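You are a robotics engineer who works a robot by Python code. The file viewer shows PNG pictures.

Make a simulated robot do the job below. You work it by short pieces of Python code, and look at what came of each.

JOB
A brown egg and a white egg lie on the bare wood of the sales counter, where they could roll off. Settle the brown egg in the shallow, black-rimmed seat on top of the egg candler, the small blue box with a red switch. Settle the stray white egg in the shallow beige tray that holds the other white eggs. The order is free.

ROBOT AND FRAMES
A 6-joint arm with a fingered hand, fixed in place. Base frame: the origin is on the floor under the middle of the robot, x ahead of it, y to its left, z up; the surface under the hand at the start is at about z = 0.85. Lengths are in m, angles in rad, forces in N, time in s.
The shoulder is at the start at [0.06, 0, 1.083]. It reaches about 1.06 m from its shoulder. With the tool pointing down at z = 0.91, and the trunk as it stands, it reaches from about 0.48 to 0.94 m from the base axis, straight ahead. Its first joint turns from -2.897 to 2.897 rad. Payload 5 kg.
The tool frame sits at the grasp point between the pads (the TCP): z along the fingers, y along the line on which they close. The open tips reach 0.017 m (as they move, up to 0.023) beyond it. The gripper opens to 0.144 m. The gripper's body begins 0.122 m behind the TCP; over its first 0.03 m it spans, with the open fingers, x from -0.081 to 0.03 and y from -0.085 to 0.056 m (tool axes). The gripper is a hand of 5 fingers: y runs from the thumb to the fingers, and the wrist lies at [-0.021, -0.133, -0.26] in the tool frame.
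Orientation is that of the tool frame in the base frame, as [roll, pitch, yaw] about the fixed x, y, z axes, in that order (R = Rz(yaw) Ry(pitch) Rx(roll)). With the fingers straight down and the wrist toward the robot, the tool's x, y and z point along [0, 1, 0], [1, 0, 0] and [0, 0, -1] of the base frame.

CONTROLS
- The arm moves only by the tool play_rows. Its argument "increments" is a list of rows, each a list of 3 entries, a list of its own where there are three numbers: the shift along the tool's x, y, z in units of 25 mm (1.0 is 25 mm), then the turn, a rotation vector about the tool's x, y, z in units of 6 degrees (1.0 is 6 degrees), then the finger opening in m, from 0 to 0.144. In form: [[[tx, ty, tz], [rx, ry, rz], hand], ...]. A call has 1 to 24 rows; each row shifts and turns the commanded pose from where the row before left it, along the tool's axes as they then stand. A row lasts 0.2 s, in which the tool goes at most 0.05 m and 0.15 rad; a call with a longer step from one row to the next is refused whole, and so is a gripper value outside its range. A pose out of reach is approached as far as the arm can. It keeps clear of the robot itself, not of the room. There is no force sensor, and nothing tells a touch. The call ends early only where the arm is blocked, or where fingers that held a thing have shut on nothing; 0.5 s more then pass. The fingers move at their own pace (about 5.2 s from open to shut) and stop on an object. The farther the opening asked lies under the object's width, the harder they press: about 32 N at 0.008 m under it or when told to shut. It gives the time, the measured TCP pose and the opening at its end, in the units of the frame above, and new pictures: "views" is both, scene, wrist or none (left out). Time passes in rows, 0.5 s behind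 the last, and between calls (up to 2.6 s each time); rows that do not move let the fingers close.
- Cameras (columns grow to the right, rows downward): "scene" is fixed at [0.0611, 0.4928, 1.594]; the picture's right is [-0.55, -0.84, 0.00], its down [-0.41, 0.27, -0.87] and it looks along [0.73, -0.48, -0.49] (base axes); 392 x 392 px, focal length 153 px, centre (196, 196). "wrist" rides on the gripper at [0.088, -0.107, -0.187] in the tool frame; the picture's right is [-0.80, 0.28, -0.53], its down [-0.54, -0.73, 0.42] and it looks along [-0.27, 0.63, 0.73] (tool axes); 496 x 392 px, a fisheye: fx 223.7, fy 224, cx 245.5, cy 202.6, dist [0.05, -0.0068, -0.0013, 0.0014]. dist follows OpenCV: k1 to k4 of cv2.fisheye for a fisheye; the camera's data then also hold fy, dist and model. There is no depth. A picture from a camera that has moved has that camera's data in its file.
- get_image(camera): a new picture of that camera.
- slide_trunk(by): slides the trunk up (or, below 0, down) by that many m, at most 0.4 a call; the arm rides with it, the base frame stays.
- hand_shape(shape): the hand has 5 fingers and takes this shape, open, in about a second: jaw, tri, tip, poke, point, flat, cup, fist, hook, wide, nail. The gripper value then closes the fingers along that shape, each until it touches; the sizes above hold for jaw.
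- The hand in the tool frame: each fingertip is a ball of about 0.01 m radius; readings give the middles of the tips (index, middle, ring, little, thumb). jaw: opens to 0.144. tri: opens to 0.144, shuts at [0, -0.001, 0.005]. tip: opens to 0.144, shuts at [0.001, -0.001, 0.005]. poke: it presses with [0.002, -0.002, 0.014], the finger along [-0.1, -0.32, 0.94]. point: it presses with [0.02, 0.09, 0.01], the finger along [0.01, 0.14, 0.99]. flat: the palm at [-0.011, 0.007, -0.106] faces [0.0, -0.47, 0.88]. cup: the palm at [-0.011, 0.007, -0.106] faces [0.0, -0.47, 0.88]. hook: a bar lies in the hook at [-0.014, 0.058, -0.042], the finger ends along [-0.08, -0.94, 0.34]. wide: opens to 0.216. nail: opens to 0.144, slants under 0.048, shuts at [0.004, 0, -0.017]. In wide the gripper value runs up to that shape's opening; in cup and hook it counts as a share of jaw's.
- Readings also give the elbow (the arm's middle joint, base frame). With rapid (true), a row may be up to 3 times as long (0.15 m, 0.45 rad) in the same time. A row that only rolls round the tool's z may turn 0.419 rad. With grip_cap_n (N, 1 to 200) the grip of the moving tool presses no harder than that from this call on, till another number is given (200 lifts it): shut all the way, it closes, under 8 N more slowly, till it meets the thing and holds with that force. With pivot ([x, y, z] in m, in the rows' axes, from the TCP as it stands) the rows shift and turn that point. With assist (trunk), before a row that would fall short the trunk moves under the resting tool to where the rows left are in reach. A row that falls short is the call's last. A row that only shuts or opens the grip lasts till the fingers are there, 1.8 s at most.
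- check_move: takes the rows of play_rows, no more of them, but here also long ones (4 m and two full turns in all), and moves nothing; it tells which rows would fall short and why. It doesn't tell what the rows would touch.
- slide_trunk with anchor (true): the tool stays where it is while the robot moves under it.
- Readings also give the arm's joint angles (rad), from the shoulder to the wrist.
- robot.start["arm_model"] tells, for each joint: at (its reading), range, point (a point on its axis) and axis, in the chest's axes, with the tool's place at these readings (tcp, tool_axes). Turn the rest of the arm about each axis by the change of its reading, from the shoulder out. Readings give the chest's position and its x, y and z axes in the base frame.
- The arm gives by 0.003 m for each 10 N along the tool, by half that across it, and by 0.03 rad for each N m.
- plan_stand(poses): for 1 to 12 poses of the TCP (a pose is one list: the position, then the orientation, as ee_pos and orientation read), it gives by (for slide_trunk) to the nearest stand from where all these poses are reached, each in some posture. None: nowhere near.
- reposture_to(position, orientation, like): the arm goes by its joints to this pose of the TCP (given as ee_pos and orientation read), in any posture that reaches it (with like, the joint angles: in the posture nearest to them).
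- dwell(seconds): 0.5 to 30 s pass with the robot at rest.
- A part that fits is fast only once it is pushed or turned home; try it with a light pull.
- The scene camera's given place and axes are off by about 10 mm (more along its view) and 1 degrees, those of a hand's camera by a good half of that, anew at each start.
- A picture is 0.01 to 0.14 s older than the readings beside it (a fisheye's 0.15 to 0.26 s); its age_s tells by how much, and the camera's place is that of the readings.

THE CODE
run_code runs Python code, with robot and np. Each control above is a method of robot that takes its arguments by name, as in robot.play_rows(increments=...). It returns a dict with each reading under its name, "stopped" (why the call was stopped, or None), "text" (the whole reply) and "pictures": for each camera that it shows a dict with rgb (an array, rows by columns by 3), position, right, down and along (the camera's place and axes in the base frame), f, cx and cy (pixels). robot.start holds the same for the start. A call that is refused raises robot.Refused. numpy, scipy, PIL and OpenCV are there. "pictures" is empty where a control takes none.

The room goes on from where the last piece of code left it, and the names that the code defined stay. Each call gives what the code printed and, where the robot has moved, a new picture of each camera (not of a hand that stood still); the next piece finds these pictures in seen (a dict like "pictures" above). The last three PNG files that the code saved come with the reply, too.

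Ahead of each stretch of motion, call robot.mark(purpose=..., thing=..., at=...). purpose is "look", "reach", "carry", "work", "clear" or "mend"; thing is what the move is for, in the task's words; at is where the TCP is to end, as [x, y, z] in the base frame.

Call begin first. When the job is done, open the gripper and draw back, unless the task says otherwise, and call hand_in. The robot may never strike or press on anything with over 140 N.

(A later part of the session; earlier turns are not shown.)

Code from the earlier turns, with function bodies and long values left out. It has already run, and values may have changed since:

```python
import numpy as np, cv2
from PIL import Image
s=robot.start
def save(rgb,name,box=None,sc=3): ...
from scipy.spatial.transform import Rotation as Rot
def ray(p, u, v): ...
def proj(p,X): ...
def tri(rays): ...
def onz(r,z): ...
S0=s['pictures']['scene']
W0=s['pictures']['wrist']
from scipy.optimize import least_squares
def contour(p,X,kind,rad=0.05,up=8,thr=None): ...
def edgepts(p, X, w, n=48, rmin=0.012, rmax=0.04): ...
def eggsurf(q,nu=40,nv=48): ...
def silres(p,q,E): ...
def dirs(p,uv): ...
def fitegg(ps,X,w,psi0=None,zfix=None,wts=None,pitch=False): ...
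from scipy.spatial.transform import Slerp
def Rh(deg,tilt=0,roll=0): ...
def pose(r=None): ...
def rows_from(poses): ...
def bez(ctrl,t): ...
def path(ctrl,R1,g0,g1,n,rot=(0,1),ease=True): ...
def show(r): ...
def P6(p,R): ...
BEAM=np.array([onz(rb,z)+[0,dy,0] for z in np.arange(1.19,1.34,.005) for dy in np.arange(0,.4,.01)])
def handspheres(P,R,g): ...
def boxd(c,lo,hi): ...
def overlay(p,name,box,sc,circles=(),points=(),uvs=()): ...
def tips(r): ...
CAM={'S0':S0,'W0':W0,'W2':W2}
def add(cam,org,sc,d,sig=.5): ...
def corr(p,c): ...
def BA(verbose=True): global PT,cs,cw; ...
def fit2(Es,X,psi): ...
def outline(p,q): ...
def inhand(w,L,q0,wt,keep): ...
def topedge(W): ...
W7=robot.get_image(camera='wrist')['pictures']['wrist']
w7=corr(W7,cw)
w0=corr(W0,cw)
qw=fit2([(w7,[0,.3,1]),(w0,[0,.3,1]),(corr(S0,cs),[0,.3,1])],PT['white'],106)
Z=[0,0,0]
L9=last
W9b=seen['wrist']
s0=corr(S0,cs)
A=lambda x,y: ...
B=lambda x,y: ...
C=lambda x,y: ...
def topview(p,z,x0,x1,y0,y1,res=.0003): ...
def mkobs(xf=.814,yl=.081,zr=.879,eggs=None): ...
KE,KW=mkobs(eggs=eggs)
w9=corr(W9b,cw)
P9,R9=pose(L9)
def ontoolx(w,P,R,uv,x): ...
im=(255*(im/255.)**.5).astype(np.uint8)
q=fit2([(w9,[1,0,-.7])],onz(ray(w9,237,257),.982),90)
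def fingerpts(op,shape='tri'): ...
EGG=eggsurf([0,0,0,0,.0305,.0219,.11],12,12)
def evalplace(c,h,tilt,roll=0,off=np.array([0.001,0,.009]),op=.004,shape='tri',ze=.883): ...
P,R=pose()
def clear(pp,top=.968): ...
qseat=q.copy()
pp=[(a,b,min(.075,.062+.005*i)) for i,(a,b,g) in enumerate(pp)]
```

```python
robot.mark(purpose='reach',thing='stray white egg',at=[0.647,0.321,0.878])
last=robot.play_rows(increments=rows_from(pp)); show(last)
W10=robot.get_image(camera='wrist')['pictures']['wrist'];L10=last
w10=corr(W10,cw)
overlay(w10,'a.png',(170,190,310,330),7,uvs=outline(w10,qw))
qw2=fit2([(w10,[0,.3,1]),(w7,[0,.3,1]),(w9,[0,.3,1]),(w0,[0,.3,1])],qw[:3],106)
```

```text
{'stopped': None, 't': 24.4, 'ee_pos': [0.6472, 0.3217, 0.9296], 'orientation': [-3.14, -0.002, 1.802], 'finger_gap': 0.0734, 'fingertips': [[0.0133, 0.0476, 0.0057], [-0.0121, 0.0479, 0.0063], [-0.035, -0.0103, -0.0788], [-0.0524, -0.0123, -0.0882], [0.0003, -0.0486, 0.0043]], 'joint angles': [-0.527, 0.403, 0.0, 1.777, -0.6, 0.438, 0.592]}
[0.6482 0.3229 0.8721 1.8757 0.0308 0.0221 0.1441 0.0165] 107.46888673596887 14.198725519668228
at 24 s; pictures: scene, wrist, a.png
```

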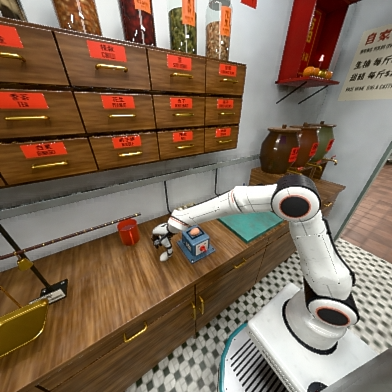

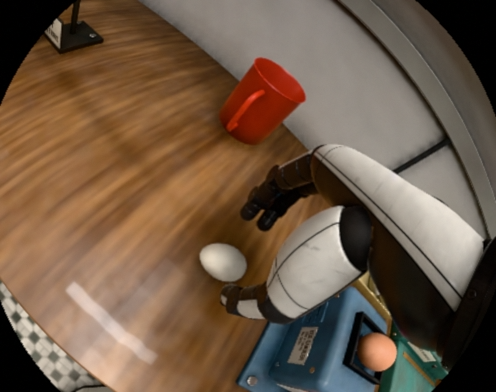

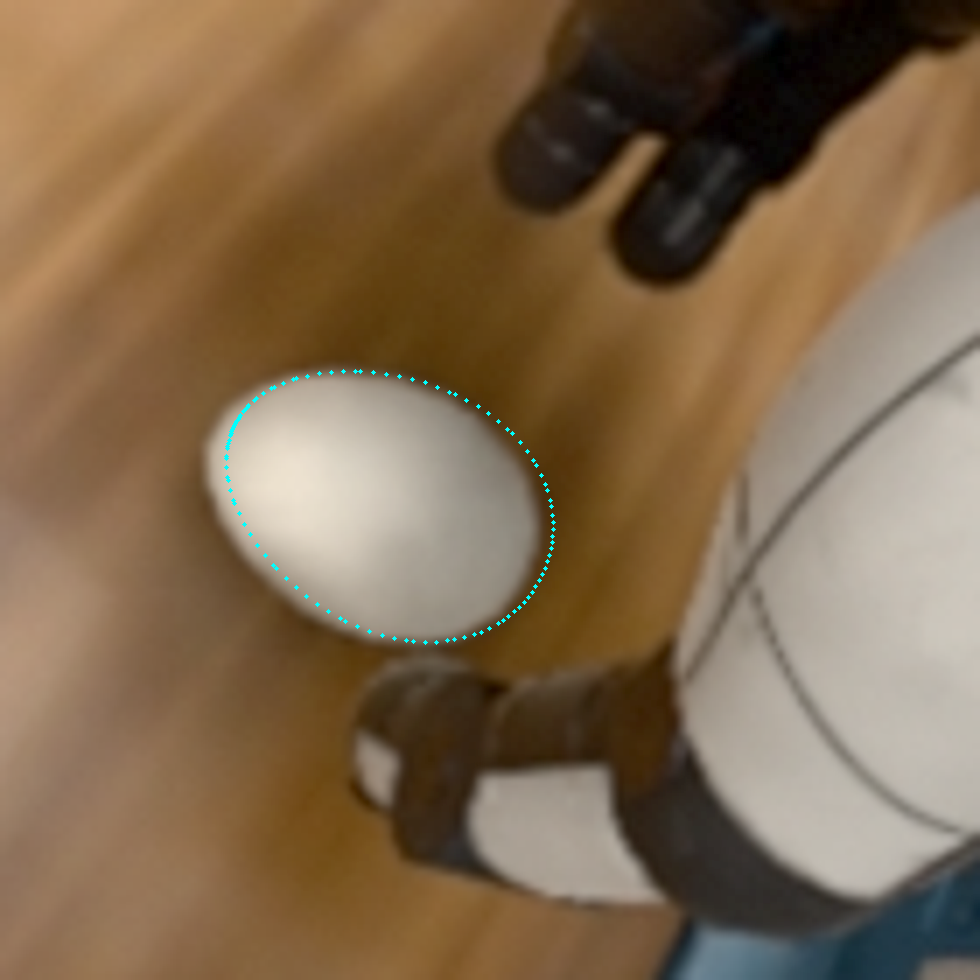

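```python
G=np.array([0.6485,0.3218,0.8785])
pp=path([G],Rh(14),0.074,0.058,6)
rows=rows_from(pp)+[[Z,Z,0.0],[Z,Z,0.0]]
robot.mark(purpose='reach',thing='stray white egg',at=list(G))
last=robot.play_rows(increments=rows,grip_cap_n=6); show(last)
W11=robot.get_image(camera='wrist')['pictures']['wrist'];L11=last;w11=corr(W11,cw);print(topedge(W11))
q11,E=inhand(w11,L11,np.r_[qw2,244,251],[0,.3,1],lambda e:e[1]<264 and e[0]<268)
overlay(w11,'a.png',(195,195,305,315),8,circles=[(t,.01) for t in tips(last)],uvs=outline(w11,q11))
```

```text
{'stopped': None, 't': 27.9, 'ee_pos': [0.649, 0.3212, 0.8786], 'orientation': [-3.138, -0.001, 1.811], 'finger_gap': 0.0382, 'fingertips': [[0.0121, 0.0274, 0.0062], [-0.0122, 0.0273, 0.0056], [-0.0349, -0.0097, -0.0868], [-0.0508, -0.0095, -0.0954], [0.0, -0.0315, 0.0033]], 'joint angles': [-0.524, 0.482, 0.0, 1.798, -0.707, 0.333, 0.75]}
[231.35 231.5  232.1  237.25 238.65]
[0.6466 0.3232 0.8763 1.8801 0.0307 0.0219 0.0989 0.0146] 107.72086133867101 tool [ 0.0025 -0.0019  0.0023] [ 0.1448 -0.6267 -1.1841 -0.1257 -0.5079 -0.0381  0.1461]
at 28 s; pictures: scene, wrist, a.png
```

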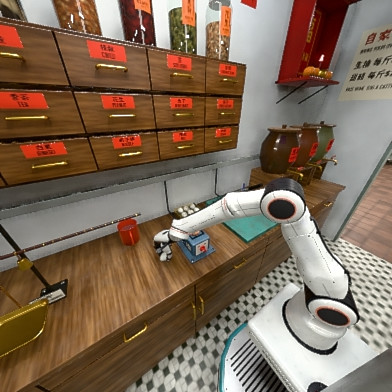

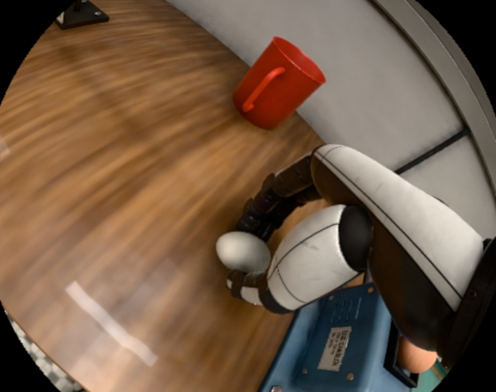

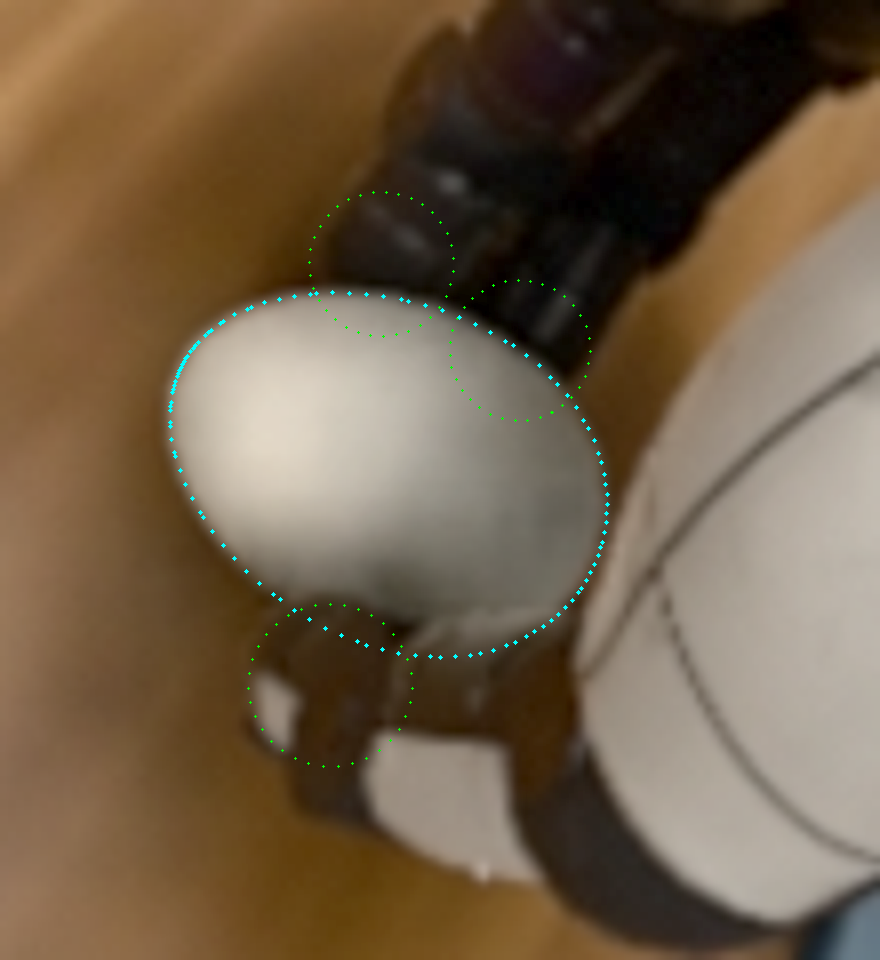

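```python
for n,a,b in (('lever L',(800,250),(680,585)),('handle end',(1065,103),(925,762)),('body FL top',(750,275),(640,555)),('plate FL',(962,500),(515,822))):
    print(n,tri([ray(s0,110+a[0]/7,170+a[1]/7),ray(w0,b[0]/2.5,b[1]/2.5)]))
from scipy.optimize import minimize
off=np.array([.001,-.0015,.007])
for h in (-55,-45,-35,0,30,38,45,52,60):
    best=None
    for t0,c0 in ((-12,(.853,.049)),(0,(.848,.046)),(8,(.84,.044))):
        f=lambda v:-min(evalplace(v[:2]/1000,h,np.clip(v[2],-18,15),np.clip(v[3],-8,8),off=off,op=.0035)[0])*1000
        v0=np.array([c0[0]*1000,c0[1]*1000,t0,0.])
        r=minimize(f,v0,method='Nelder-Mead',options=dict(initial_simplex=np.vstack([v0,v0+np.diag([3,3,5,4])]),maxfev=200))
        if best is None or r.fun<best.fun: best=r
    v=best.x;v[2]=np.clip(v[2],-18,15);v[3]=np.clip(v[3],-8,8)
    c,P=evalplace(v[:2]/1000,h,v[2],v[3],off=off,op=.0035)
    print(h,np.round(v,1),np.round(c,4),robot.plan_stand(poses=[P6(P,Rh(h,v[2],v[3]))])['text'])
```

```text
lever L (array([ 0.7367, -0.1847,  0.9863]), [np.float64(0.0010704090651956026), np.float64(0.0010704090651956016)])
handle end (array([ 0.5861, -0.3502,  1.1672]), [np.float64(0.0031501726803669075), np.float64(0.0031501726803669426)])
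body FL top (array([ 0.7686, -0.1482,  0.9501]), [np.float64(0.0005358431090444543), np.float64(0.0005358431090442639)])
plate FL (array([ 0.4774, -0.1556,  0.8709]), [np.float64(0.002788309315726948), np.float64(0.002788309315727004)])
-55 [867.   44.5  -9.6  -8. ] [ 0.001   0.0132 -0.0022 -0.0022] by: None
-45 [853.   49.6  -5.5  -8. ] [ 0.014   0.0062 -0.0002 -0.0002] by: 0.0
-35 [850.2  46.7  -5.2   1.5] [ 0.0094  0.0079 -0.0001 -0.0001] by: 0.0
0 [817.   47.6   4.7   8. ] [0.018  0.0012 0.0125 0.0127] by: 0.0
30 [830.4  43.6   7.    8. ] [0.0078 0.0011 0.0019 0.0011] by: 0.0
38 [854.   51.7  -9.5   8. ] [0.0124 0.0045 0.0026 0.0025] by: 0.0
45 [857.5  52.  -18.    8. ] [0.0077 0.0053 0.0053 0.0053] by: 0.0
52 [852.3  53.1 -15.4   8. ] [0.0123 0.0049 0.0049 0.0049] by: None
60 [846.9  54.3 -15.4   4.9] [0.0168 0.0043 0.0043 0.0043] by: None
at 28 s; pictures: scene, wrist
```

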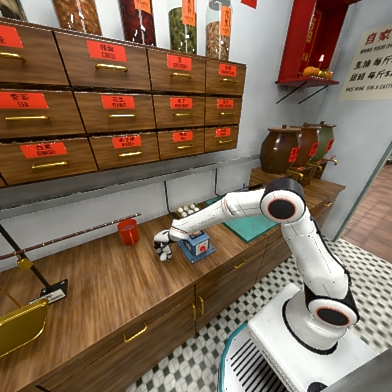

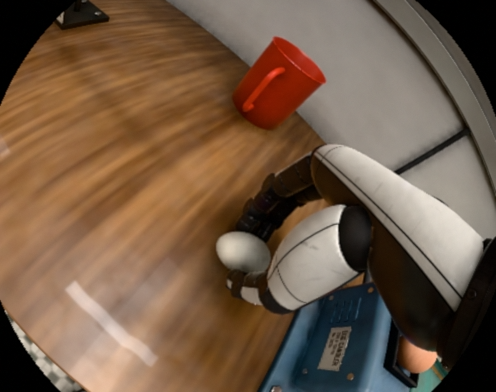

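```python
P,R=pose()
H,TI,RO=45,-14,6
best=minimize(lambda v:-min(evalplace(v/1000,H,TI,RO,off=off,op=.0035)[0])*1000,[855,51.],method='Nelder-Mead',options=dict(initial_simplex=[[855,51],[857,51],[855,53]]))
c,PP=evalplace(best.x/1000,H,TI,RO,off=off,op=.0035);print(best.x,np.round(c,4),PP)
RT=Rh(H,TI,RO);print(RT)
pp=path([P+[0,0.005,.09],[0.76,0.31,.98],[0.845,0.10,1.0],PP+[0,0,.042]],RT,0,0,19,rot=(.12,.9))
clear(pp)
print('wrist',PP+RT@[-0.021,-0.133,-0.26],'cam',PP+RT@[0.088,-0.107,-0.187])
print(robot.check_move(increments=rows_from(pp+[(PP+[0,0,.02],RT,0),(PP-[0,0,.006],RT,0),(PP+[0.01,0,-.006],Rh(H+2,TI,RO),0)]))['text'])
```

```text
[855.7897  49.5304] [0.0096 0.0071 0.0045 0.0045] [0.8569 0.0482 0.89  ]
[[-0.7211  0.6861  0.0962]
 [ 0.6854  0.6861  0.244 ]
 [ 0.1014  0.2419 -0.965 ]]
[0.6491 0.3214 0.8819] 0.0 beam 0.114 candler 0.040 white -0.006 brown 0.079
[0.6499 0.3217 0.8913] 0.0 beam 0.109 candler 0.042 white -0.007 brown 0.079
[0.6534 0.3216 0.9058] 0.0 beam 0.102 candler 0.045 white -0.011 brown 0.081
[0.6622 0.3193 0.9231] 0.0 beam 0.094 candler 0.051 white 0.005 brown 0.086
[0.6773 0.3124 0.9397] 0.0 beam 0.092 candler 0.055 white 0.025 brown 0.092
[0.6968 0.2999 0.9532] 0.0 beam 0.084 candler 0.059 white 0.047 brown 0.097
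[0.7182 0.2824 0.9631] 0.0 beam 0.088 candler 0.066 white 0.072 brown 0.096
[0.7396 0.2608 0.9699] 0.0 beam 0.105 candler 0.053 white 0.098 brown 0.096
[0.7603 0.2364 0.9742] 0.0 beam 0.131 candler 0.048 white 0.124 brown 0.099
[0.7795 0.2101 0.9762] 0.0 beam 0.164 candler 0.057 white 0.150 brown 0.106
[0.7969 0.1829 0.9763] 0.0 beam 0.201 candler 0.071 white 0.176 brown 0.117
[0.8123 0.1558 0.9744] 0.0 beam 0.240 candler 0.084 white 0.201 brown 0.116
[0.8255 0.1299 0.9707] 0.0 beam 0.278 candler 0.095 white 0.224 brown 0.117
[0.8364 0.1059 0.9652] 0.0 beam 0.313 candler 0.104 white 0.245 brown 0.124
[0.8449 0.0851 0.958 ] 0.0 beam 0.344 candler 0.111 white 0.263 brown 0.133
[0.8509 0.0685 0.9496] 0.0 beam 0.365 candler 0.118 white 0.277 brown 0.140
[0.8546 0.0568 0.9411] 0.0 beam 0.378 candler 0.122 white 0.286 brown 0.143
[0.8564 0.0502 0.9346] 0.0 beam 0.386 candler 0.119 white 0.291 brown 0.145
[0.8569 0.0482 0.932 ] 0.0 beam 0.389 candler 0.118 white 0.292 brown 0.145
wrist [ 0.7557 -0.1209  1.1066] cam [ 0.702  -0.0106  1.0535]
every row is in reach
fingertips at the last pose, as now bent (base frame): [[0.876, 0.077, 0.886], [0.895, 0.062, 0.885], [0.878, -0.003, 0.962], [0.89, -0.016, 0.968], [0.847, 0.028, 0.872]]
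at 28 s; pictures: scene, wrist
```

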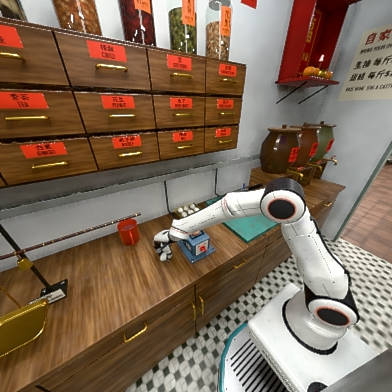

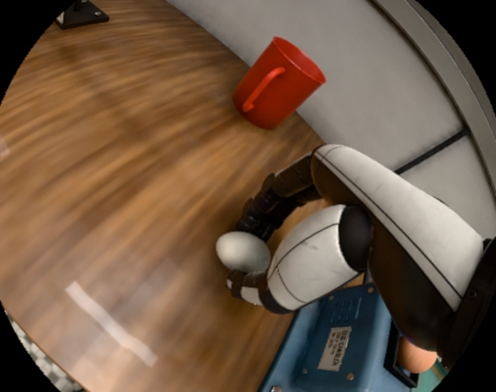

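```python
AM=s['arm_model']
def fk(q):
    T=np.eye(4);pts_=[]
    for i in range(7):
        a=np.array(AM['axis'][i]);p=np.array(AM['point'][i]);pts_.append(T[:3,:3]@p+T[:3,3])
        if np.linalg.norm(a)<.5: continue
        Rr=Rot.from_rotvec(a/np.linalg.norm(a)*(q[i]-AM['at'][i])).as_matrix();M=np.eye(4);M[:3,:3]=Rr;M[:3,3]=p-Rr@p;T=T@M
    c=np.array(last['chest position'])
    return c+T[:3,:3]@AM['tcp']+T[:3,3],T[:3,:3]@np.array(AM['tool_axes']).T,np.array(pts_)+c
def ikpath(pp,q=None,pr=True):
    q=np.array(last['joint angles']) if q is None else q
    for P,R,g in pp:
        def f(x):
            a,b,_=fk(x);return np.r_[a-P,.2*Rot.from_matrix(R.T@b).as_rotvec(),1e-4*(x-q)]
        q=least_squares(f,q).x
        if pr: print(np.round(q,2),fk(q)[2][5])
    return q
print(fk(last['joint angles'])[0],last['ee_pos'])
qq=ikpath(pp+[(PP,RT,0)])
```

```text
[0.6486 0.3217 0.8805] [0.649, 0.3212, 0.8786]
[-0.52  0.48  0.    1.79 -0.7   0.34  0.73] [0.5256 0.269  1.1425]
[-0.52  0.47  0.    1.79 -0.66  0.36  0.69] [0.5264 0.2694 1.1519]
[-0.52  0.45  0.    1.77 -0.62  0.39  0.62] [0.5299 0.2692 1.1664]
[-0.51  0.44  0.    1.73 -0.56  0.43  0.53] [0.5387 0.2669 1.1837]
[-0.47  0.44  0.    1.7  -0.42  0.43  0.34] [0.5531 0.2519 1.1982]
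[-0.42  0.44  0.    1.66 -0.22  0.42  0.1 ] [0.572  0.2291 1.2087]
[-0.36  0.46  0.    1.62  0.    0.42 -0.2 ] [0.5934 0.2003 1.2152]
[-0.29  0.48  0.    1.58  0.23  0.45 -0.51] [0.6155 0.1668 1.2182]
[-0.22  0.52  0.    1.53  0.42  0.51 -0.79] [0.6376 0.1302 1.2183]
[-0.15  0.56  0.    1.47  0.56  0.58 -1.04] [0.659  0.0919 1.2158]
[-0.08  0.6   0.    1.41  0.64  0.68 -1.23] [0.6793 0.053  1.2112]
[-0.02  0.66  0.    1.34  0.69  0.78 -1.38] [0.6982 0.0149 1.2047]
[ 0.03  0.72  0.    1.26  0.7   0.88 -1.51] [ 0.7153 -0.0212  1.1964]
[ 0.08  0.78  0.    1.18  0.71  0.97 -1.61] [ 0.7303 -0.0541  1.1866]
[ 0.12  0.84  0.    1.1   0.7   1.06 -1.68] [ 0.7427 -0.0825  1.1756]
[ 0.15  0.89  0.    1.05  0.69  1.1  -1.71] [ 0.7498 -0.1011  1.1662]
[ 0.16  0.92  0.    1.02  0.69  1.11 -1.73] [ 0.7535 -0.1127  1.1578]
[ 0.17  0.93  0.    1.    0.69  1.12 -1.74] [ 0.7552 -0.1193  1.1512]
[ 0.17  0.94  0.    1.    0.69  1.12 -1.74] [ 0.7557 -0.1214  1.1486]
[ 0.17  0.99  0.    1.02  0.74  1.08 -1.8 ] [ 0.7557 -0.1214  1.1066]
at 28 s; pictures: none, as the robot has not moved
```

```python
robot.mark(purpose='carry',thing='stray white egg',at=[float(x) for x in PP])
last=robot.play_rows(increments=rows_from(pp)); show(last)
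W12=robot.get_image(camera='wrist')['pictures']['wrist'];L12=last;w12=corr(W12,cw);print(topedge(W12))
overlay(w12,'a.png',(150,170,350,370),5,points=[PT['e%d'%i] for i in range(1,9)]+[[.814,y,.879] for y in np.arange(-.1,.082,.01)]+[[x,.081,.879] for x in np.arange(.814,1.03,.01)])
```

```text
{'stopped': None, 't': 32.8, 'ee_pos': [0.8577, 0.0494, 0.9325], 'orientation': [2.897, -0.104, 2.382], 'finger_gap': 0.0383, 'fingertips': [[0.0132, 0.0267, 0.0055], [-0.0122, 0.0273, 0.0056], [-0.0364, -0.0066, -0.0931], [-0.0531, -0.0083, -0.1002], [0.0, -0.0315, 0.0033]], 'joint angles': [0.173, 0.934, 0.0, 1.009, 0.693, 1.117, -1.745]}
[231.1  231.3  231.35 237.1  238.4 ]
at 33 s; pictures: scene, wrist, a.png
```

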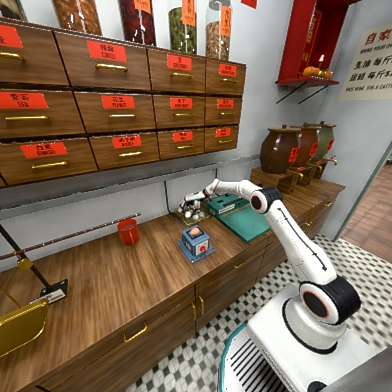

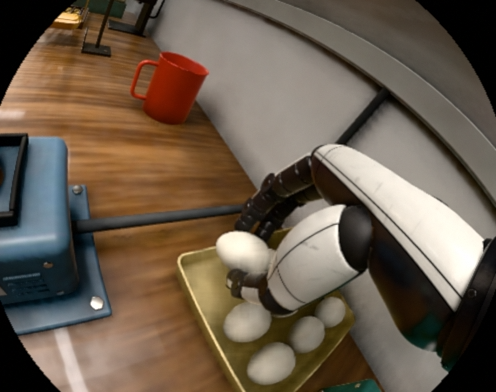

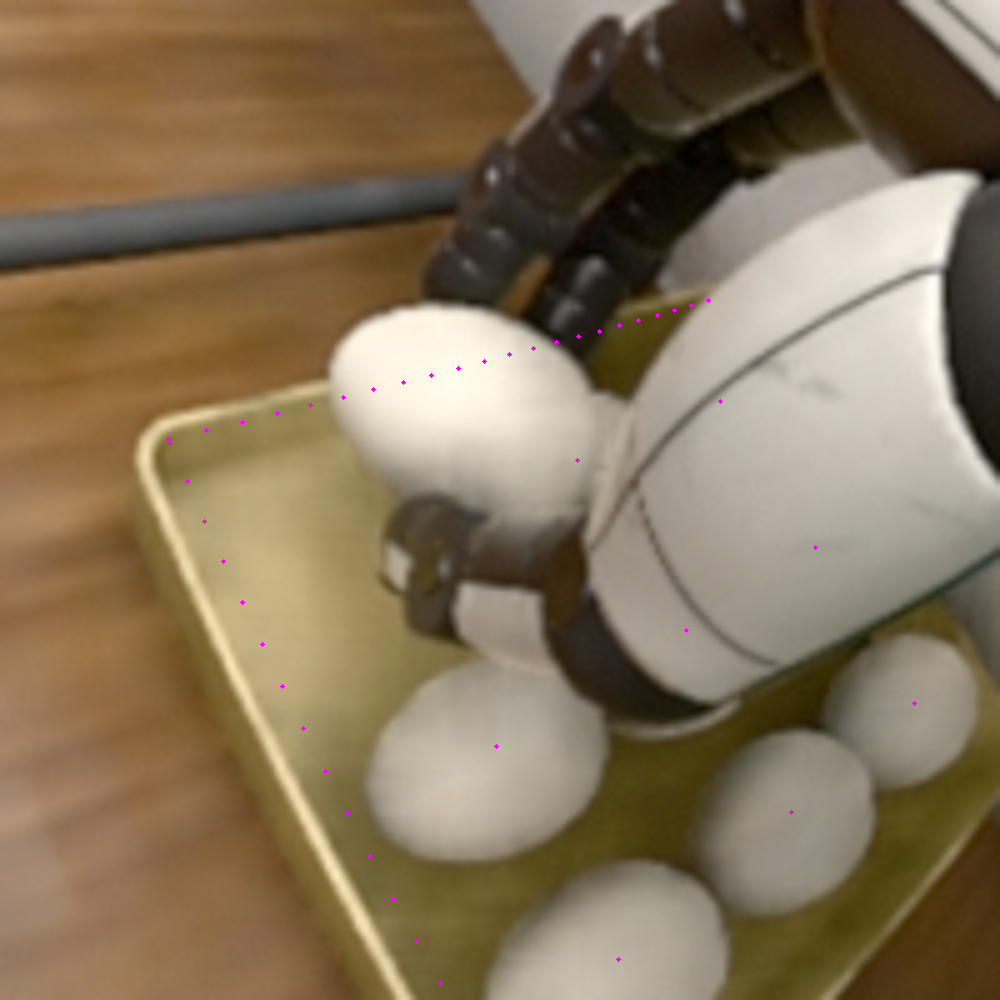

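```python
CAM['W12']=W12;CAM['W10']=W10
add('W12',(150,170),5,{'e1':(487,760),'e2':(607,968,.8),'e6':(785,822),'e8':(902,710),'tFL':(152,432,.8)})
add('W0',(175,128),11,{'tFL':(68,522,.6)});add('W7',(238,122),7,{'tFL':(62,540,1.5)})
add('W12',(0,0),1,{'mug':(184.5,63.5,1),'cabtop':(384.5,92,1.2),'screwBR':(96.5,303,.8),'screwBL':(77,189.5,.8)})
add('W0',(75,160),9,{'screwBR':(846,432,.7)});add('W7',(115,200),7,{'screwBL':(411,100,.6)})
add('W10',(170,190),7,{'white':(374,507)});add('W10',(0,0),1,{'screwFL':(251.5,380.5,.8),'mug':(280,80,1.2)})
BA()
w12=corr(W12,cw);w0=corr(W0,cw);w7=corr(W7,cw);s0=corr(S0,cs)
D=lambda x,y:ray(w12,150+x/5,170+y/5)
for z in (.872,.876,.88,.884):
    print(z,'front',[round(onz(r,z)[0],4).item() for r in (A(350,730),A(180,615),D(225,650),D(330,860),C(355,710))],'left',[round(onz(r,z)[1],4).item() for r in (A(170,365),D(250,402),D(660,298),C(105,270),C(75,430))])
print('left wall foot',[onz(D(250,455),z) for z in (.853,.856,.86)],'front outer foot',[onz(D(205,690),z) for z in (.85,.853,.856)])
qe1=fit2([(w12,[0,0,1]),(w0,[0,0,1])],PT['e1'],180)
qe2=fit2([(w12,[0,0,1]),(w0,[0,0,1])],PT['e2'],180)
```

```text
cost 14.582098971373135 109 cs [ 0.0037 -0.0014  0.0069 -0.0078 -0.0068 -0.0007] cw [-0.0005 -0.0041  0.0003 -0.0113 -0.0024 -0.0054]
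brown [0.5679 0.4584 0.8729] [0.001  0.0013 0.0019]
cab2top [ 1.0382 -0.3526  1.1442] [0.0092 0.011  0.0047]
cabtop [1.0355 0.1292 1.1441] [0.0023 0.0016 0.002 ]
e1 [ 0.8519 -0.0141  0.8795] [0.0022 0.0014 0.0026]
e2 [ 0.8519 -0.0689  0.8796] [0.0024 0.0017 0.0026]
e3 [0.9225 0.0427 0.8794] [0.003  0.0019 0.0026]
e4 [ 0.9246 -0.0124  0.8796] [0.0033 0.0021 0.0026]
e5 [0.9926 0.0432 0.8795] [0.003  0.002  0.0025]
e6 [ 0.9228 -0.0695  0.8795] [0.0028 0.0017 0.0026]
e7 [ 0.9929 -0.0123  0.8795] [0.0033 0.0022 0.0026]
e8 [ 0.9917 -0.0695  0.8795] [0.0032 0.0019 0.0026]
hlo [0.8537 0.4493 0.8812] [0.0024 0.0016 0.0025]
hup [0.8564 0.4478 0.9622] [0.0022 0.0015 0.0021]
labL [0.5602 0.1699 0.951 ] [0.0016 0.0015 0.004 ]
labR [0.5606 0.0908 0.9464] [0.002  0.0019 0.004 ]
mug [0.9092 0.4489 0.9778] [0.0019 0.0014 0.002 ]
plFL [0.5372 0.2134 0.8585] [0.0017 0.0016 0.006 ]
plFR [0.5366 0.0481 0.8613] [0.002  0.0023 0.0048]
rimBL [0.661  0.1675 0.9662] [0.0015 0.0012 0.0022]
rimBR [0.661  0.0913 0.9661] [0.0018 0.0013 0.0022]
rimFL [0.5996 0.1678 0.966 ] [0.0013 0.0012 0.0022]
rimFR [0.5996 0.0918 0.9662] [0.0016 0.0013 0.0022]
screwBL [0.7113 0.202  0.8668] [0.0016 0.0014 0.0023]
screwBR [0.712  0.0608 0.8604] [0.0019 0.0016 0.0045]
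screwFL [0.5478 0.2024 0.8649] [0.0015 0.0014 0.0024]
screwFR [0.548  0.0588 0.865 ] [0.0018 0.0016 0.0024]
seat [0.6293 0.1304 0.9622] [0.0029 0.0016 0.0052]
tFL [0.811  0.0829 0.8793] [0.0025 0.0017 0.0037]
white [0.6476 0.3218 0.8729] [0.0012 0.0012 0.0019]
0.872 front [0.811, 0.8113, 0.8093, 0.8095, 0.8098] left [0.0855, 0.0882, 0.0888, 0.0856, 0.0824]
0.876 front [0.8081, 0.8083, 0.8074, 0.8076, 0.8066] left [0.0853, 0.0865, 0.0871, 0.0874, 0.0842]
0.88 front [0.8052, 0.8054, 0.8055, 0.8056, 0.8033] left [0.0851, 0.0848, 0.0854, 0.0892, 0.0861]
0.884 front [0.8022, 0.8025, 0.8036, 0.8037, 0.8001] left [0.0849, 0.0831, 0.0837, 0.091, 0.0879]
left wall foot [array([0.8481, 0.0816, 0.853 ]), array([0.8463, 0.0805, 0.856 ]), array([0.8439, 0.079 , 0.86  ])] front outer foot [array([0.8108, 0.0291, 0.85  ]), array([0.8095, 0.0287, 0.853 ]), array([0.8081, 0.0282, 0.856 ])]
[ 0.847  -0.0137  0.8853  3.1983  0.0285  0.0217  0.1562  0.0247] 183.24967417883593 22.27018793541464
[ 0.8437 -0.0662  0.8902  3.0663  0.0287  0.0206  0.1154  0.0104] 175.6879552833581 5.046347396108143
at 33 s; pictures: none, as the robot has not moved
```

```python
eggs=[[PT[k][0]-.001,PT[k][1],.880,np.pi,.030,.022,.12,0] for k in ('e1','e3','e4')];eggs[0][3]+=.05
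KE,KW=mkobs(xf=.810,yl=.0825,zr=.8795,eggs=eggs)
off=np.array([.0015,-.0015,.006])
for (h,ti,ro) in ((45,-14,6),(45,-18,6),(47,-16,6),(42,-18,6),(45,-21,6)):
    best=minimize(lambda v:-min(evalplace(v/1000,h,ti,ro,off=off,op=.0035,ze=.8805)[0])*1000,[855,50.],method='Nelder-Mead',options=dict(initial_simplex=[[855,50],[857,50],[855,52]]))
    c,Pq=evalplace(best.x/1000,h,ti,ro,off=off,op=.0035,ze=.8805);print(h,ti,ro,best.x,np.round(c,4),Pq,robot.plan_stand(poses=[P6(Pq,Rh(h,ti,ro))])['text'])
    T=fingerpts(.0035)@Rh(h,ti,ro).T+Pq;print(np.round((KE.query(T)[0]-.0095)*1000),np.round((KW.query(T)[0]-.0095)*1000))
save(seen['scene']['rgb'],'a.png',(160,165,280,265),8)
```

```text
45 -14 6 [851.8553  44.4217] [0.0099 0.0128 0.0037 0.0037] [0.8534 0.043  0.8865] by: 0.0
[28. 29. 31. 33. 40.  4.  5.  8. 12. 21.  9.  6.  4.  5.] [ 4.  8. 13. 20. 33. 16. 15. 17. 20. 33. 11.  7.  4.  7.]
45 -18 6 [852.9706  46.3331] [0.0117 0.011  0.0046 0.0046] [0.8542 0.0446 0.8865] by: 0.0
[29. 30. 32. 36. 42.  5.  7. 10. 15. 24. 10.  7.  5.  5.] [ 5. 10. 16. 23. 37. 15. 16. 19. 23. 36. 12.  8.  5.  6.]
47 -16 6 [851.108   45.2913] [0.0111 0.0124 0.0039 0.0039] [0.8525 0.0437 0.8865] by: 0.0
[31. 32. 33. 37. 43.  6.  8. 11. 15. 25.  9.  6.  4.  4.] [ 4.  9. 15. 21. 35. 15. 15. 17. 21. 34. 11.  7.  4.  7.]
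42 -18 6 [853.9336  48.6829] [0.0112 0.0081 0.0039 0.0039] [0.8551 0.0469 0.8865] by: 0.0
[28. 29. 31. 35. 42.  4.  6.  9. 14. 24. 14. 11.  9.  8.] [ 4. 10. 16. 23. 37. 15. 16. 19. 23. 37. 12.  8.  4.  5.]
45 -21 6 [853.9008  48.3805] [0.0107 0.0091 0.0052 0.0052] [0.8549 0.0464 0.8865] by: 0.0
[30. 32. 34. 38. 45.  6.  8. 12. 17. 27. 12.  9.  7.  5.] [ 5. 11. 18. 25. 39. 15. 17. 20. 25. 39. 13.  9.  6.  5.]
at 33 s; pictures: scene, wrist, a.png
```

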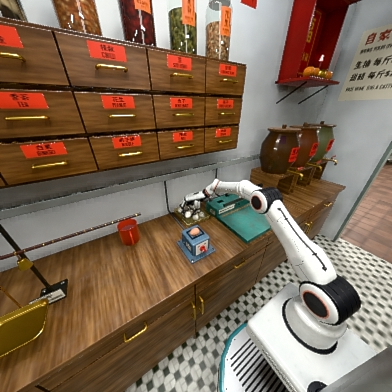

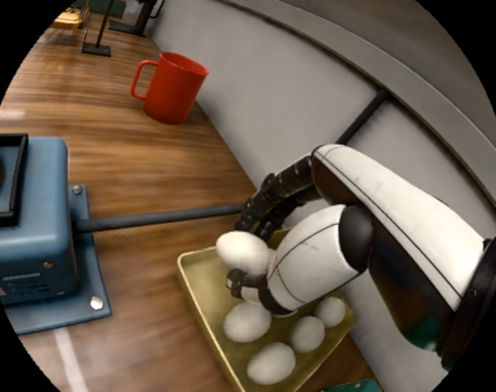

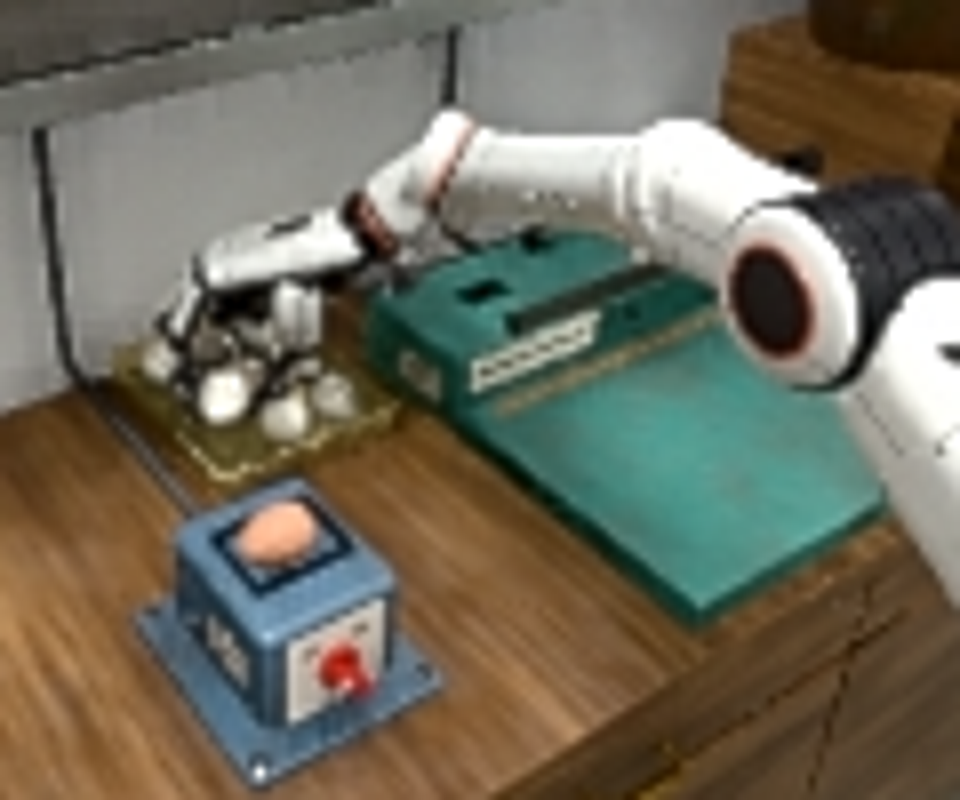

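```python
T=np.array([0.8542,0.0447,0.8862]);R1=Rh(45,-17,6)
robot.mark(purpose='carry',thing='stray white egg',at=[float(x) for x in T])
P,R=pose();sl=Slerp([0,1],Rot.from_matrix([R,R1]))
pp=[]
for e in (.1,.3,.54,.73,.86,.95,1):
    k=min(1,e/.54);X=P+(T-P)*np.array([k,k,e]);pp.append((X,sl(k).as_matrix(),0))
rows=rows_from(pp);ck=robot.check_move(increments=rows)['text'];print(ck)
assert 'every row is in reach' in ck
last=robot.play_rows(increments=rows); show(last)
W13=robot.get_image(camera='wrist')['pictures']['wrist'];L13=last;w13=corr(W13,cw);print(topedge(W13))
overlay(w13,'a.png',(150,160,370,380),5,points=[PT['e%d'%i] for i in range(1,9)]+[[.8055,y,.879] for y in np.arange(-.1,.082,.01)]+[[x,.085,.879] for x in np.arange(.814,1.03,.01)])
```

```text
every row is in reach
fingertips at the last pose, as now bent (base frame): [[0.863, 0.073, 0.889], [0.882, 0.056, 0.888], [0.862, -0.011, 0.968], [0.873, -0.026, 0.973], [0.833, 0.024, 0.872]]
{'stopped': None, 't': 34.5, 'ee_pos': [0.8522, 0.0436, 0.8854], 'orientation': [2.84, -0.098, 2.387], 'finger_gap': 0.0383, 'fingertips': [[0.0132, 0.0267, 0.0055], [-0.0122, 0.0273, 0.0056], [-0.0364, -0.0066, -0.0931], [-0.0531, -0.0083, -0.1002], [0.0, -0.0315, 0.0033]], 'joint angles': [0.194, 0.969, 0.0, 1.093, 0.853, 1.066, -1.92]}
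[231.1  231.25 231.4  237.1  238.4 ]
at 35 s; pictures: scene, wrist, a.png
```

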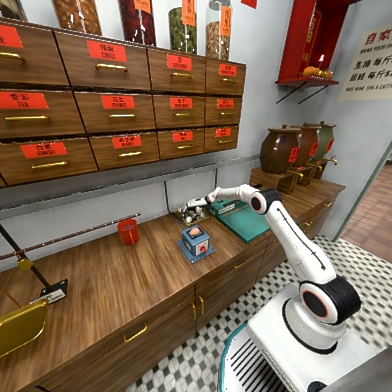

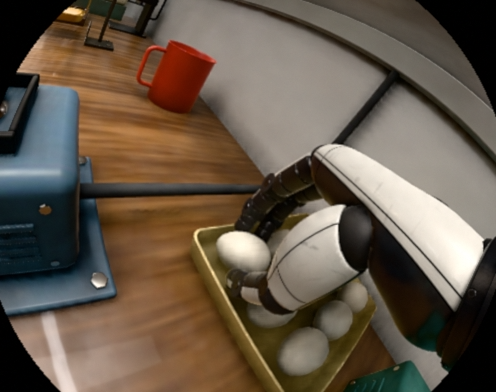

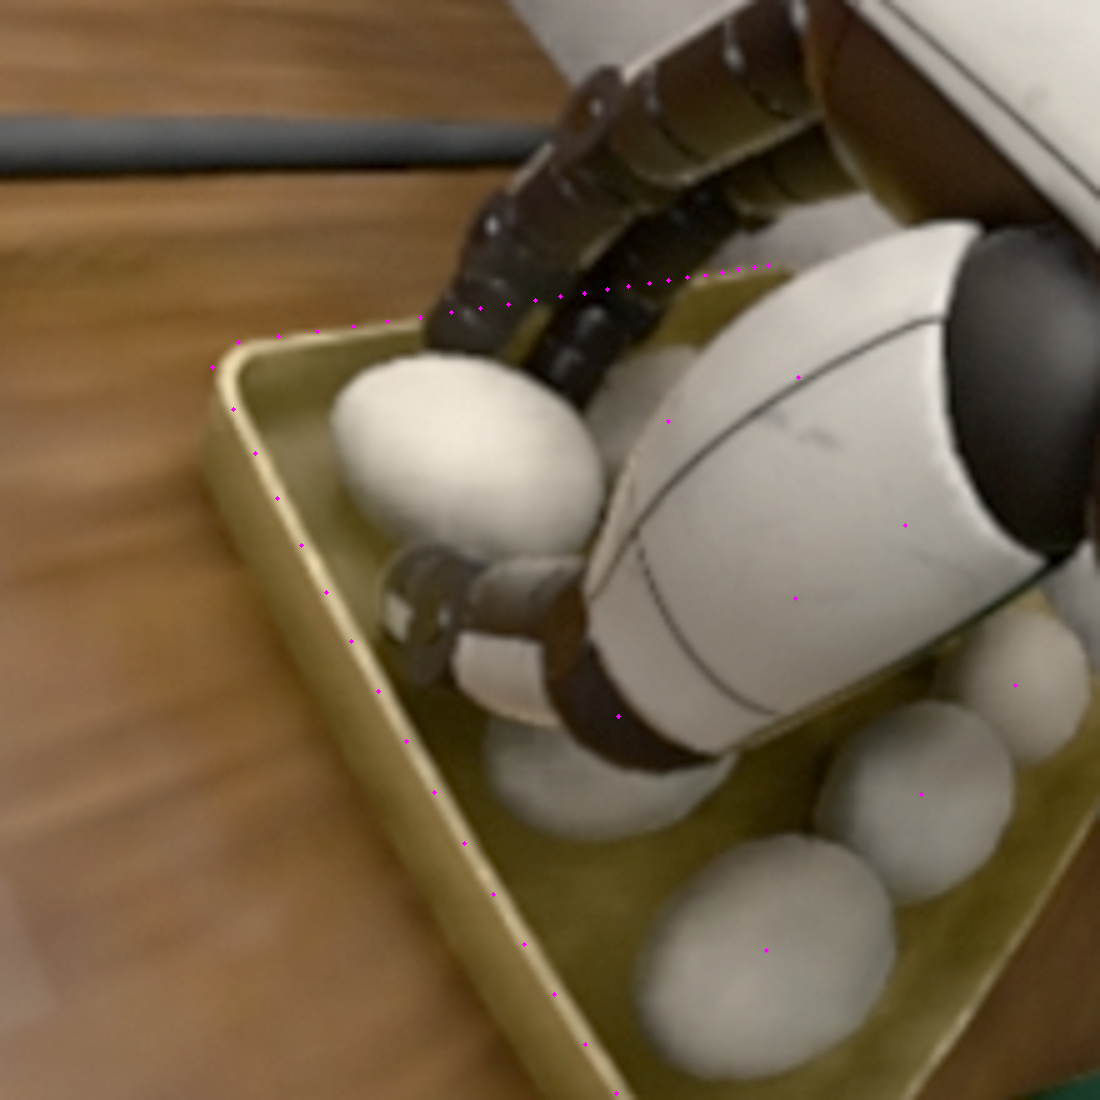

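```python
P,R=pose();T=P+[0.0015,0.0005,-0.0018]
robot.mark(purpose='carry',thing='stray white egg',at=[float(x) for x in T])
last=robot.play_rows(increments=rows_from([(T,R,0)])); show(last)
robot.mark(purpose='clear',thing='stray white egg',at=[float(x) for x in T])
last=robot.play_rows(increments=[[Z,Z,0.048]]); show(last)
W14=robot.get_image(camera='wrist')['pictures']['wrist'];L14=last;w14=corr(W14,cw);print(topedge(W14))
overlay(w14,'a.png',(150,160,370,380),5,points=[PT['e%d'%i] for i in range(1,9)],uvs=outline(w11,q11))
```

```text
{'stopped': None, 't': 35.0, 'ee_pos': [0.8558, 0.0442, 0.884], 'orientation': [2.84, -0.098, 2.387], 'finger_gap': 0.038, 'fingertips': [[0.0132, 0.0267, 0.0055], [-0.0122, 0.0273, 0.0056], [-0.0364, -0.0066, -0.0931], [-0.0531, -0.0083, -0.1002], [0.0, -0.0315, 0.0033]], 'joint angles': [0.192, 0.979, 0.0, 1.077, 0.848, 1.07, -1.913]}
{'stopped': None, 't': 36.3, 'ee_pos': [0.8553, 0.0445, 0.8835], 'orientation': [2.84, -0.098, 2.387], 'finger_gap': 0.0462, 'fingertips': [[0.0131, 0.0315, 0.0061], [-0.0117, 0.0329, 0.0052], [-0.0364, -0.0066, -0.0931], [-0.0531, -0.0083, -0.1002], [-0.0001, -0.0348, 0.0037]], 'joint angles': [0.192, 0.979, 0.0, 1.079, 0.85, 1.068, -1.915]}
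[229.05 229.2  230.   235.2  236.3 ]
at 36 s; pictures: scene, wrist, a.png
```

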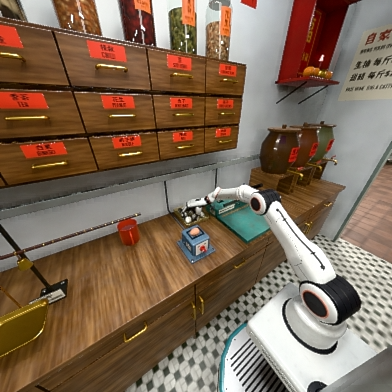

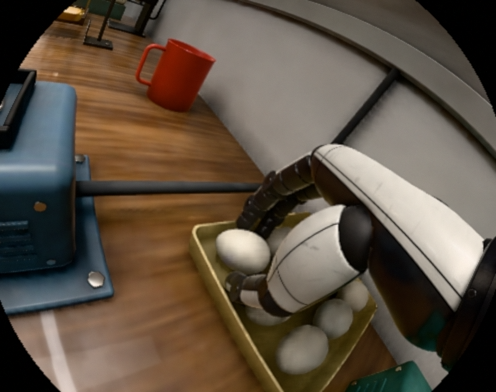

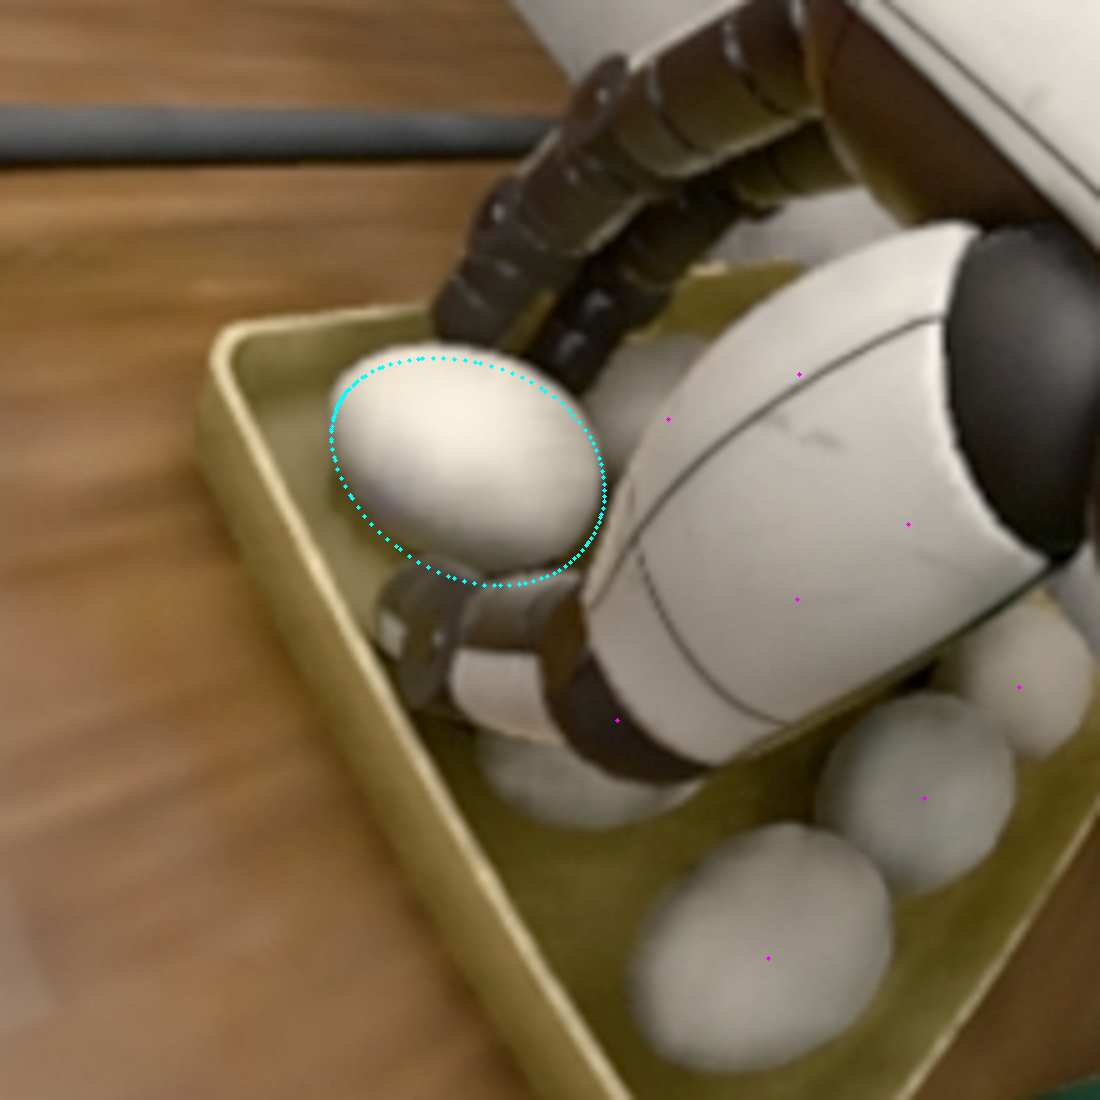

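```python
P,R=pose();END=np.array([0.70,-0.05,1.08]);R1=Rh(8)
u=np.array([-.07,-.07,1.])
first=[(P+u*d,R,0.048) for d in (.003,.009,.018,.030,.045)]
ctrl=[first[-1][0],first[-1][0]+u*.09,END]
sl=Slerp([0,1],Rot.from_matrix([R,R1]));n=15;rest=[]
for i in range(1,n+1):
    t=i/n;e=np.sin(t*np.pi/2);k=t*t*(3-2*t)
    rest.append((bez(ctrl,e),sl(k).as_matrix(),min(.144,.048+.0075*i)))
pp=first+rest;clear(pp)
rows=rows_from(pp);ck=robot.check_move(increments=rows)['text'];print(ck);ikpath(pp)
assert 'every row is in reach' in ck
assert min(np.linalg.norm(c-eggsurf(qseat),axis=1).min()-r for a in pp for c,r in handspheres(*a))>.05
robot.mark(purpose='clear',thing='stray white egg',at=[float(x) for x in END])
last=robot.play_rows(increments=rows); show(last)
```

```text
[0.8551 0.0443 0.8865] 0.048 beam 0.413 candler 0.083 white 0.289 brown 0.125
[0.8547 0.0439 0.8925] 0.048 beam 0.411 candler 0.087 white 0.289 brown 0.127
[0.854  0.0432 0.9015] 0.048 beam 0.409 candler 0.094 white 0.290 brown 0.131
[0.8532 0.0424 0.9135] 0.048 beam 0.406 candler 0.103 white 0.291 brown 0.136
[0.8521 0.0413 0.9285] 0.048 beam 0.403 candler 0.115 white 0.294 brown 0.144
[0.8493 0.0392 0.947 ] 0.056 beam 0.399 candler 0.113 white 0.297 brown 0.154
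[0.8435 0.0353 0.9647] 0.063 beam 0.394 candler 0.110 white 0.302 brown 0.163
[0.8349 0.0299 0.9814] 0.071 beam 0.389 candler 0.108 white 0.306 brown 0.172
[0.8239 0.0232 0.997 ] 0.078 beam 0.383 candler 0.101 white 0.312 brown 0.177
[0.811  0.0154 1.0114] 0.085 beam 0.378 candler 0.096 white 0.318 brown 0.171
[0.7965 0.0067 1.0245] 0.093 beam 0.374 candler 0.096 white 0.325 brown 0.166
[ 0.7812 -0.0023  1.0362] 0.101 beam 0.371 candler 0.100 white 0.332 brown 0.162
[ 0.7657 -0.0115  1.0465] 0.108 beam 0.368 candler 0.109 white 0.340 brown 0.161
[ 0.7506 -0.0204  1.0555] 0.116 beam 0.366 candler 0.120 white 0.347 brown 0.162
[ 0.7366 -0.0286  1.063 ] 0.123 beam 0.363 candler 0.130 white 0.355 brown 0.165
[ 0.7242 -0.0359  1.0692] 0.131 beam 0.361 candler 0.139 white 0.363 brown 0.169
[ 0.7139 -0.0419  1.0739] 0.138 beam 0.359 candler 0.143 white 0.369 brown 0.173
[ 0.7063 -0.0463  1.0773] 0.144 beam 0.357 candler 0.146 white 0.374 brown 0.176
[ 0.7016 -0.0491  1.0793] 0.144 beam 0.356 candler 0.147 white 0.377 brown 0.178
[ 0.7  -0.05  1.08] 0.144 beam 0.355 candler 0.147 white 0.379 brown 0.179
every row is in reach
fingertips at the last pose, as now bent (base frame): [[0.73, -0.033, 1.075], [0.733, -0.057, 1.075], [0.697, -0.087, 1.173], [0.698, -0.104, 1.18], [0.664, -0.055, 1.076]]
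[ 0.19  0.97 -0.    1.08  0.84  1.07 -1.91] [ 0.7453 -0.1333  1.0922]
[ 0.19  0.97  0.    1.08  0.84  1.07 -1.9 ] [ 0.7449 -0.1337  1.0982]
[ 0.19  0.95 -0.    1.08  0.83  1.08 -1.89] [ 0.7442 -0.1343  1.1072]
[ 0.19  0.93 -0.    1.08  0.81  1.09 -1.88] [ 0.7434 -0.1352  1.1192]
[ 0.2   0.91 -0.    1.08  0.79  1.11 -1.86] [ 0.7424 -0.1362  1.1342]
[ 0.2   0.88 -0.    1.09  0.77  1.11 -1.83] [ 0.7386 -0.1369  1.1535]
[ 0.2   0.83 -0.    1.13  0.75  1.1  -1.79] [ 0.7304 -0.1364  1.1736]
[ 0.2   0.77 -0.    1.18  0.73  1.07 -1.73] [ 0.7184 -0.1349  1.1939]
[ 0.2   0.7  -0.    1.24  0.71  1.03 -1.67] [ 0.7034 -0.1326  1.214 ]
[ 0.2   0.63 -0.    1.31  0.68  0.99 -1.59] [ 0.6863 -0.1294  1.2336]
[ 0.2   0.56 -0.    1.37  0.64  0.94 -1.5 ] [ 0.6682 -0.1256  1.2523]
[ 0.2   0.49 -0.    1.43  0.59  0.9  -1.39] [ 0.6499 -0.1211  1.2697]
[ 0.2   0.43 -0.    1.49  0.52  0.86 -1.28] [ 0.6325 -0.1162  1.2857]
[ 0.2   0.37 -0.    1.53  0.44  0.83 -1.16] [ 0.6164 -0.111   1.2998]
[ 0.19  0.32 -0.    1.57  0.36  0.81 -1.04] [ 0.6025 -0.1059  1.3119]
[ 0.19  0.28 -0.    1.6   0.28  0.79 -0.93] [ 0.5909 -0.1009  1.322 ]
[ 0.18  0.25 -0.    1.62  0.2   0.79 -0.83] [ 0.582  -0.0965  1.3299]
[ 0.18  0.23 -0.    1.64  0.14  0.79 -0.76] [ 0.5758 -0.093   1.3355]
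[ 0.17  0.22 -0.    1.65  0.11  0.79 -0.71] [ 0.5721 -0.0905  1.339 ]
[ 0.17  0.21 -0.    1.65  0.09  0.79 -0.69] [ 0.571  -0.0896  1.3402]
{'stopped': None, 't': 40.8, 'ee_pos': [0.698, -0.0503, 1.0803], 'orientation': [3.14, -0.001, 1.714], 'finger_gap': 0.1353, 'fingertips': [[0.0137, 0.0816, 0.0046], [-0.0125, 0.0821, 0.0065], [-0.0353, -0.0108, -0.0774], [-0.0504, -0.0122, -0.0882], [0.0005, -0.0829, 0.0038]], 'joint angles': [0.176, 0.208, 0.0, 1.655, 0.103, 0.789, -0.705]}
at 41 s; pictures: scene, wrist
```

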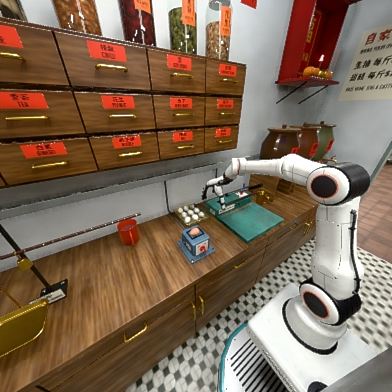

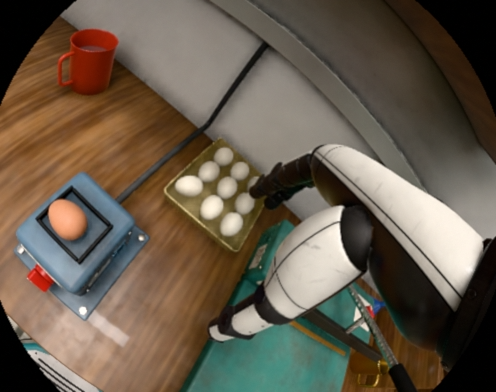

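```python
WF=robot.get_image(camera='wrist')['pictures']['wrist'];SF=seen['scene'];wf=corr(WF,cw);sf=corr(SF,cs)
overlay(wf,'a.png',(5,125,285,325),4,points=[PT['e%d'%i] for i in range(1,9)]+[PT[k] for k in ('rimBL','rimBR','rimFL','rimFR','tFL')])
a=np.hstack([np.asarray(S0['rgb'])[170:370,0:230],np.asarray(SF['rgb'])[170:370,0:230]]);save(a,'b.png',None,3)
print('brown',tri([ray(wf,67.5,219.5),ray(corr(W10,cw),377.5,352),ray(sf,160+278/8,165+532/8)]))
print('white',onz(ray(wf,189,186),.879))
```

```text
brown (array([0.626 , 0.1346, 0.9808]), [np.float64(0.0004816502843277701), np.float64(0.0010446001771472547), np.float64(0.0013979791457347107)])
white [0.8574 0.0546 0.879 ]
at 43 s; pictures: a.png, b.png
```

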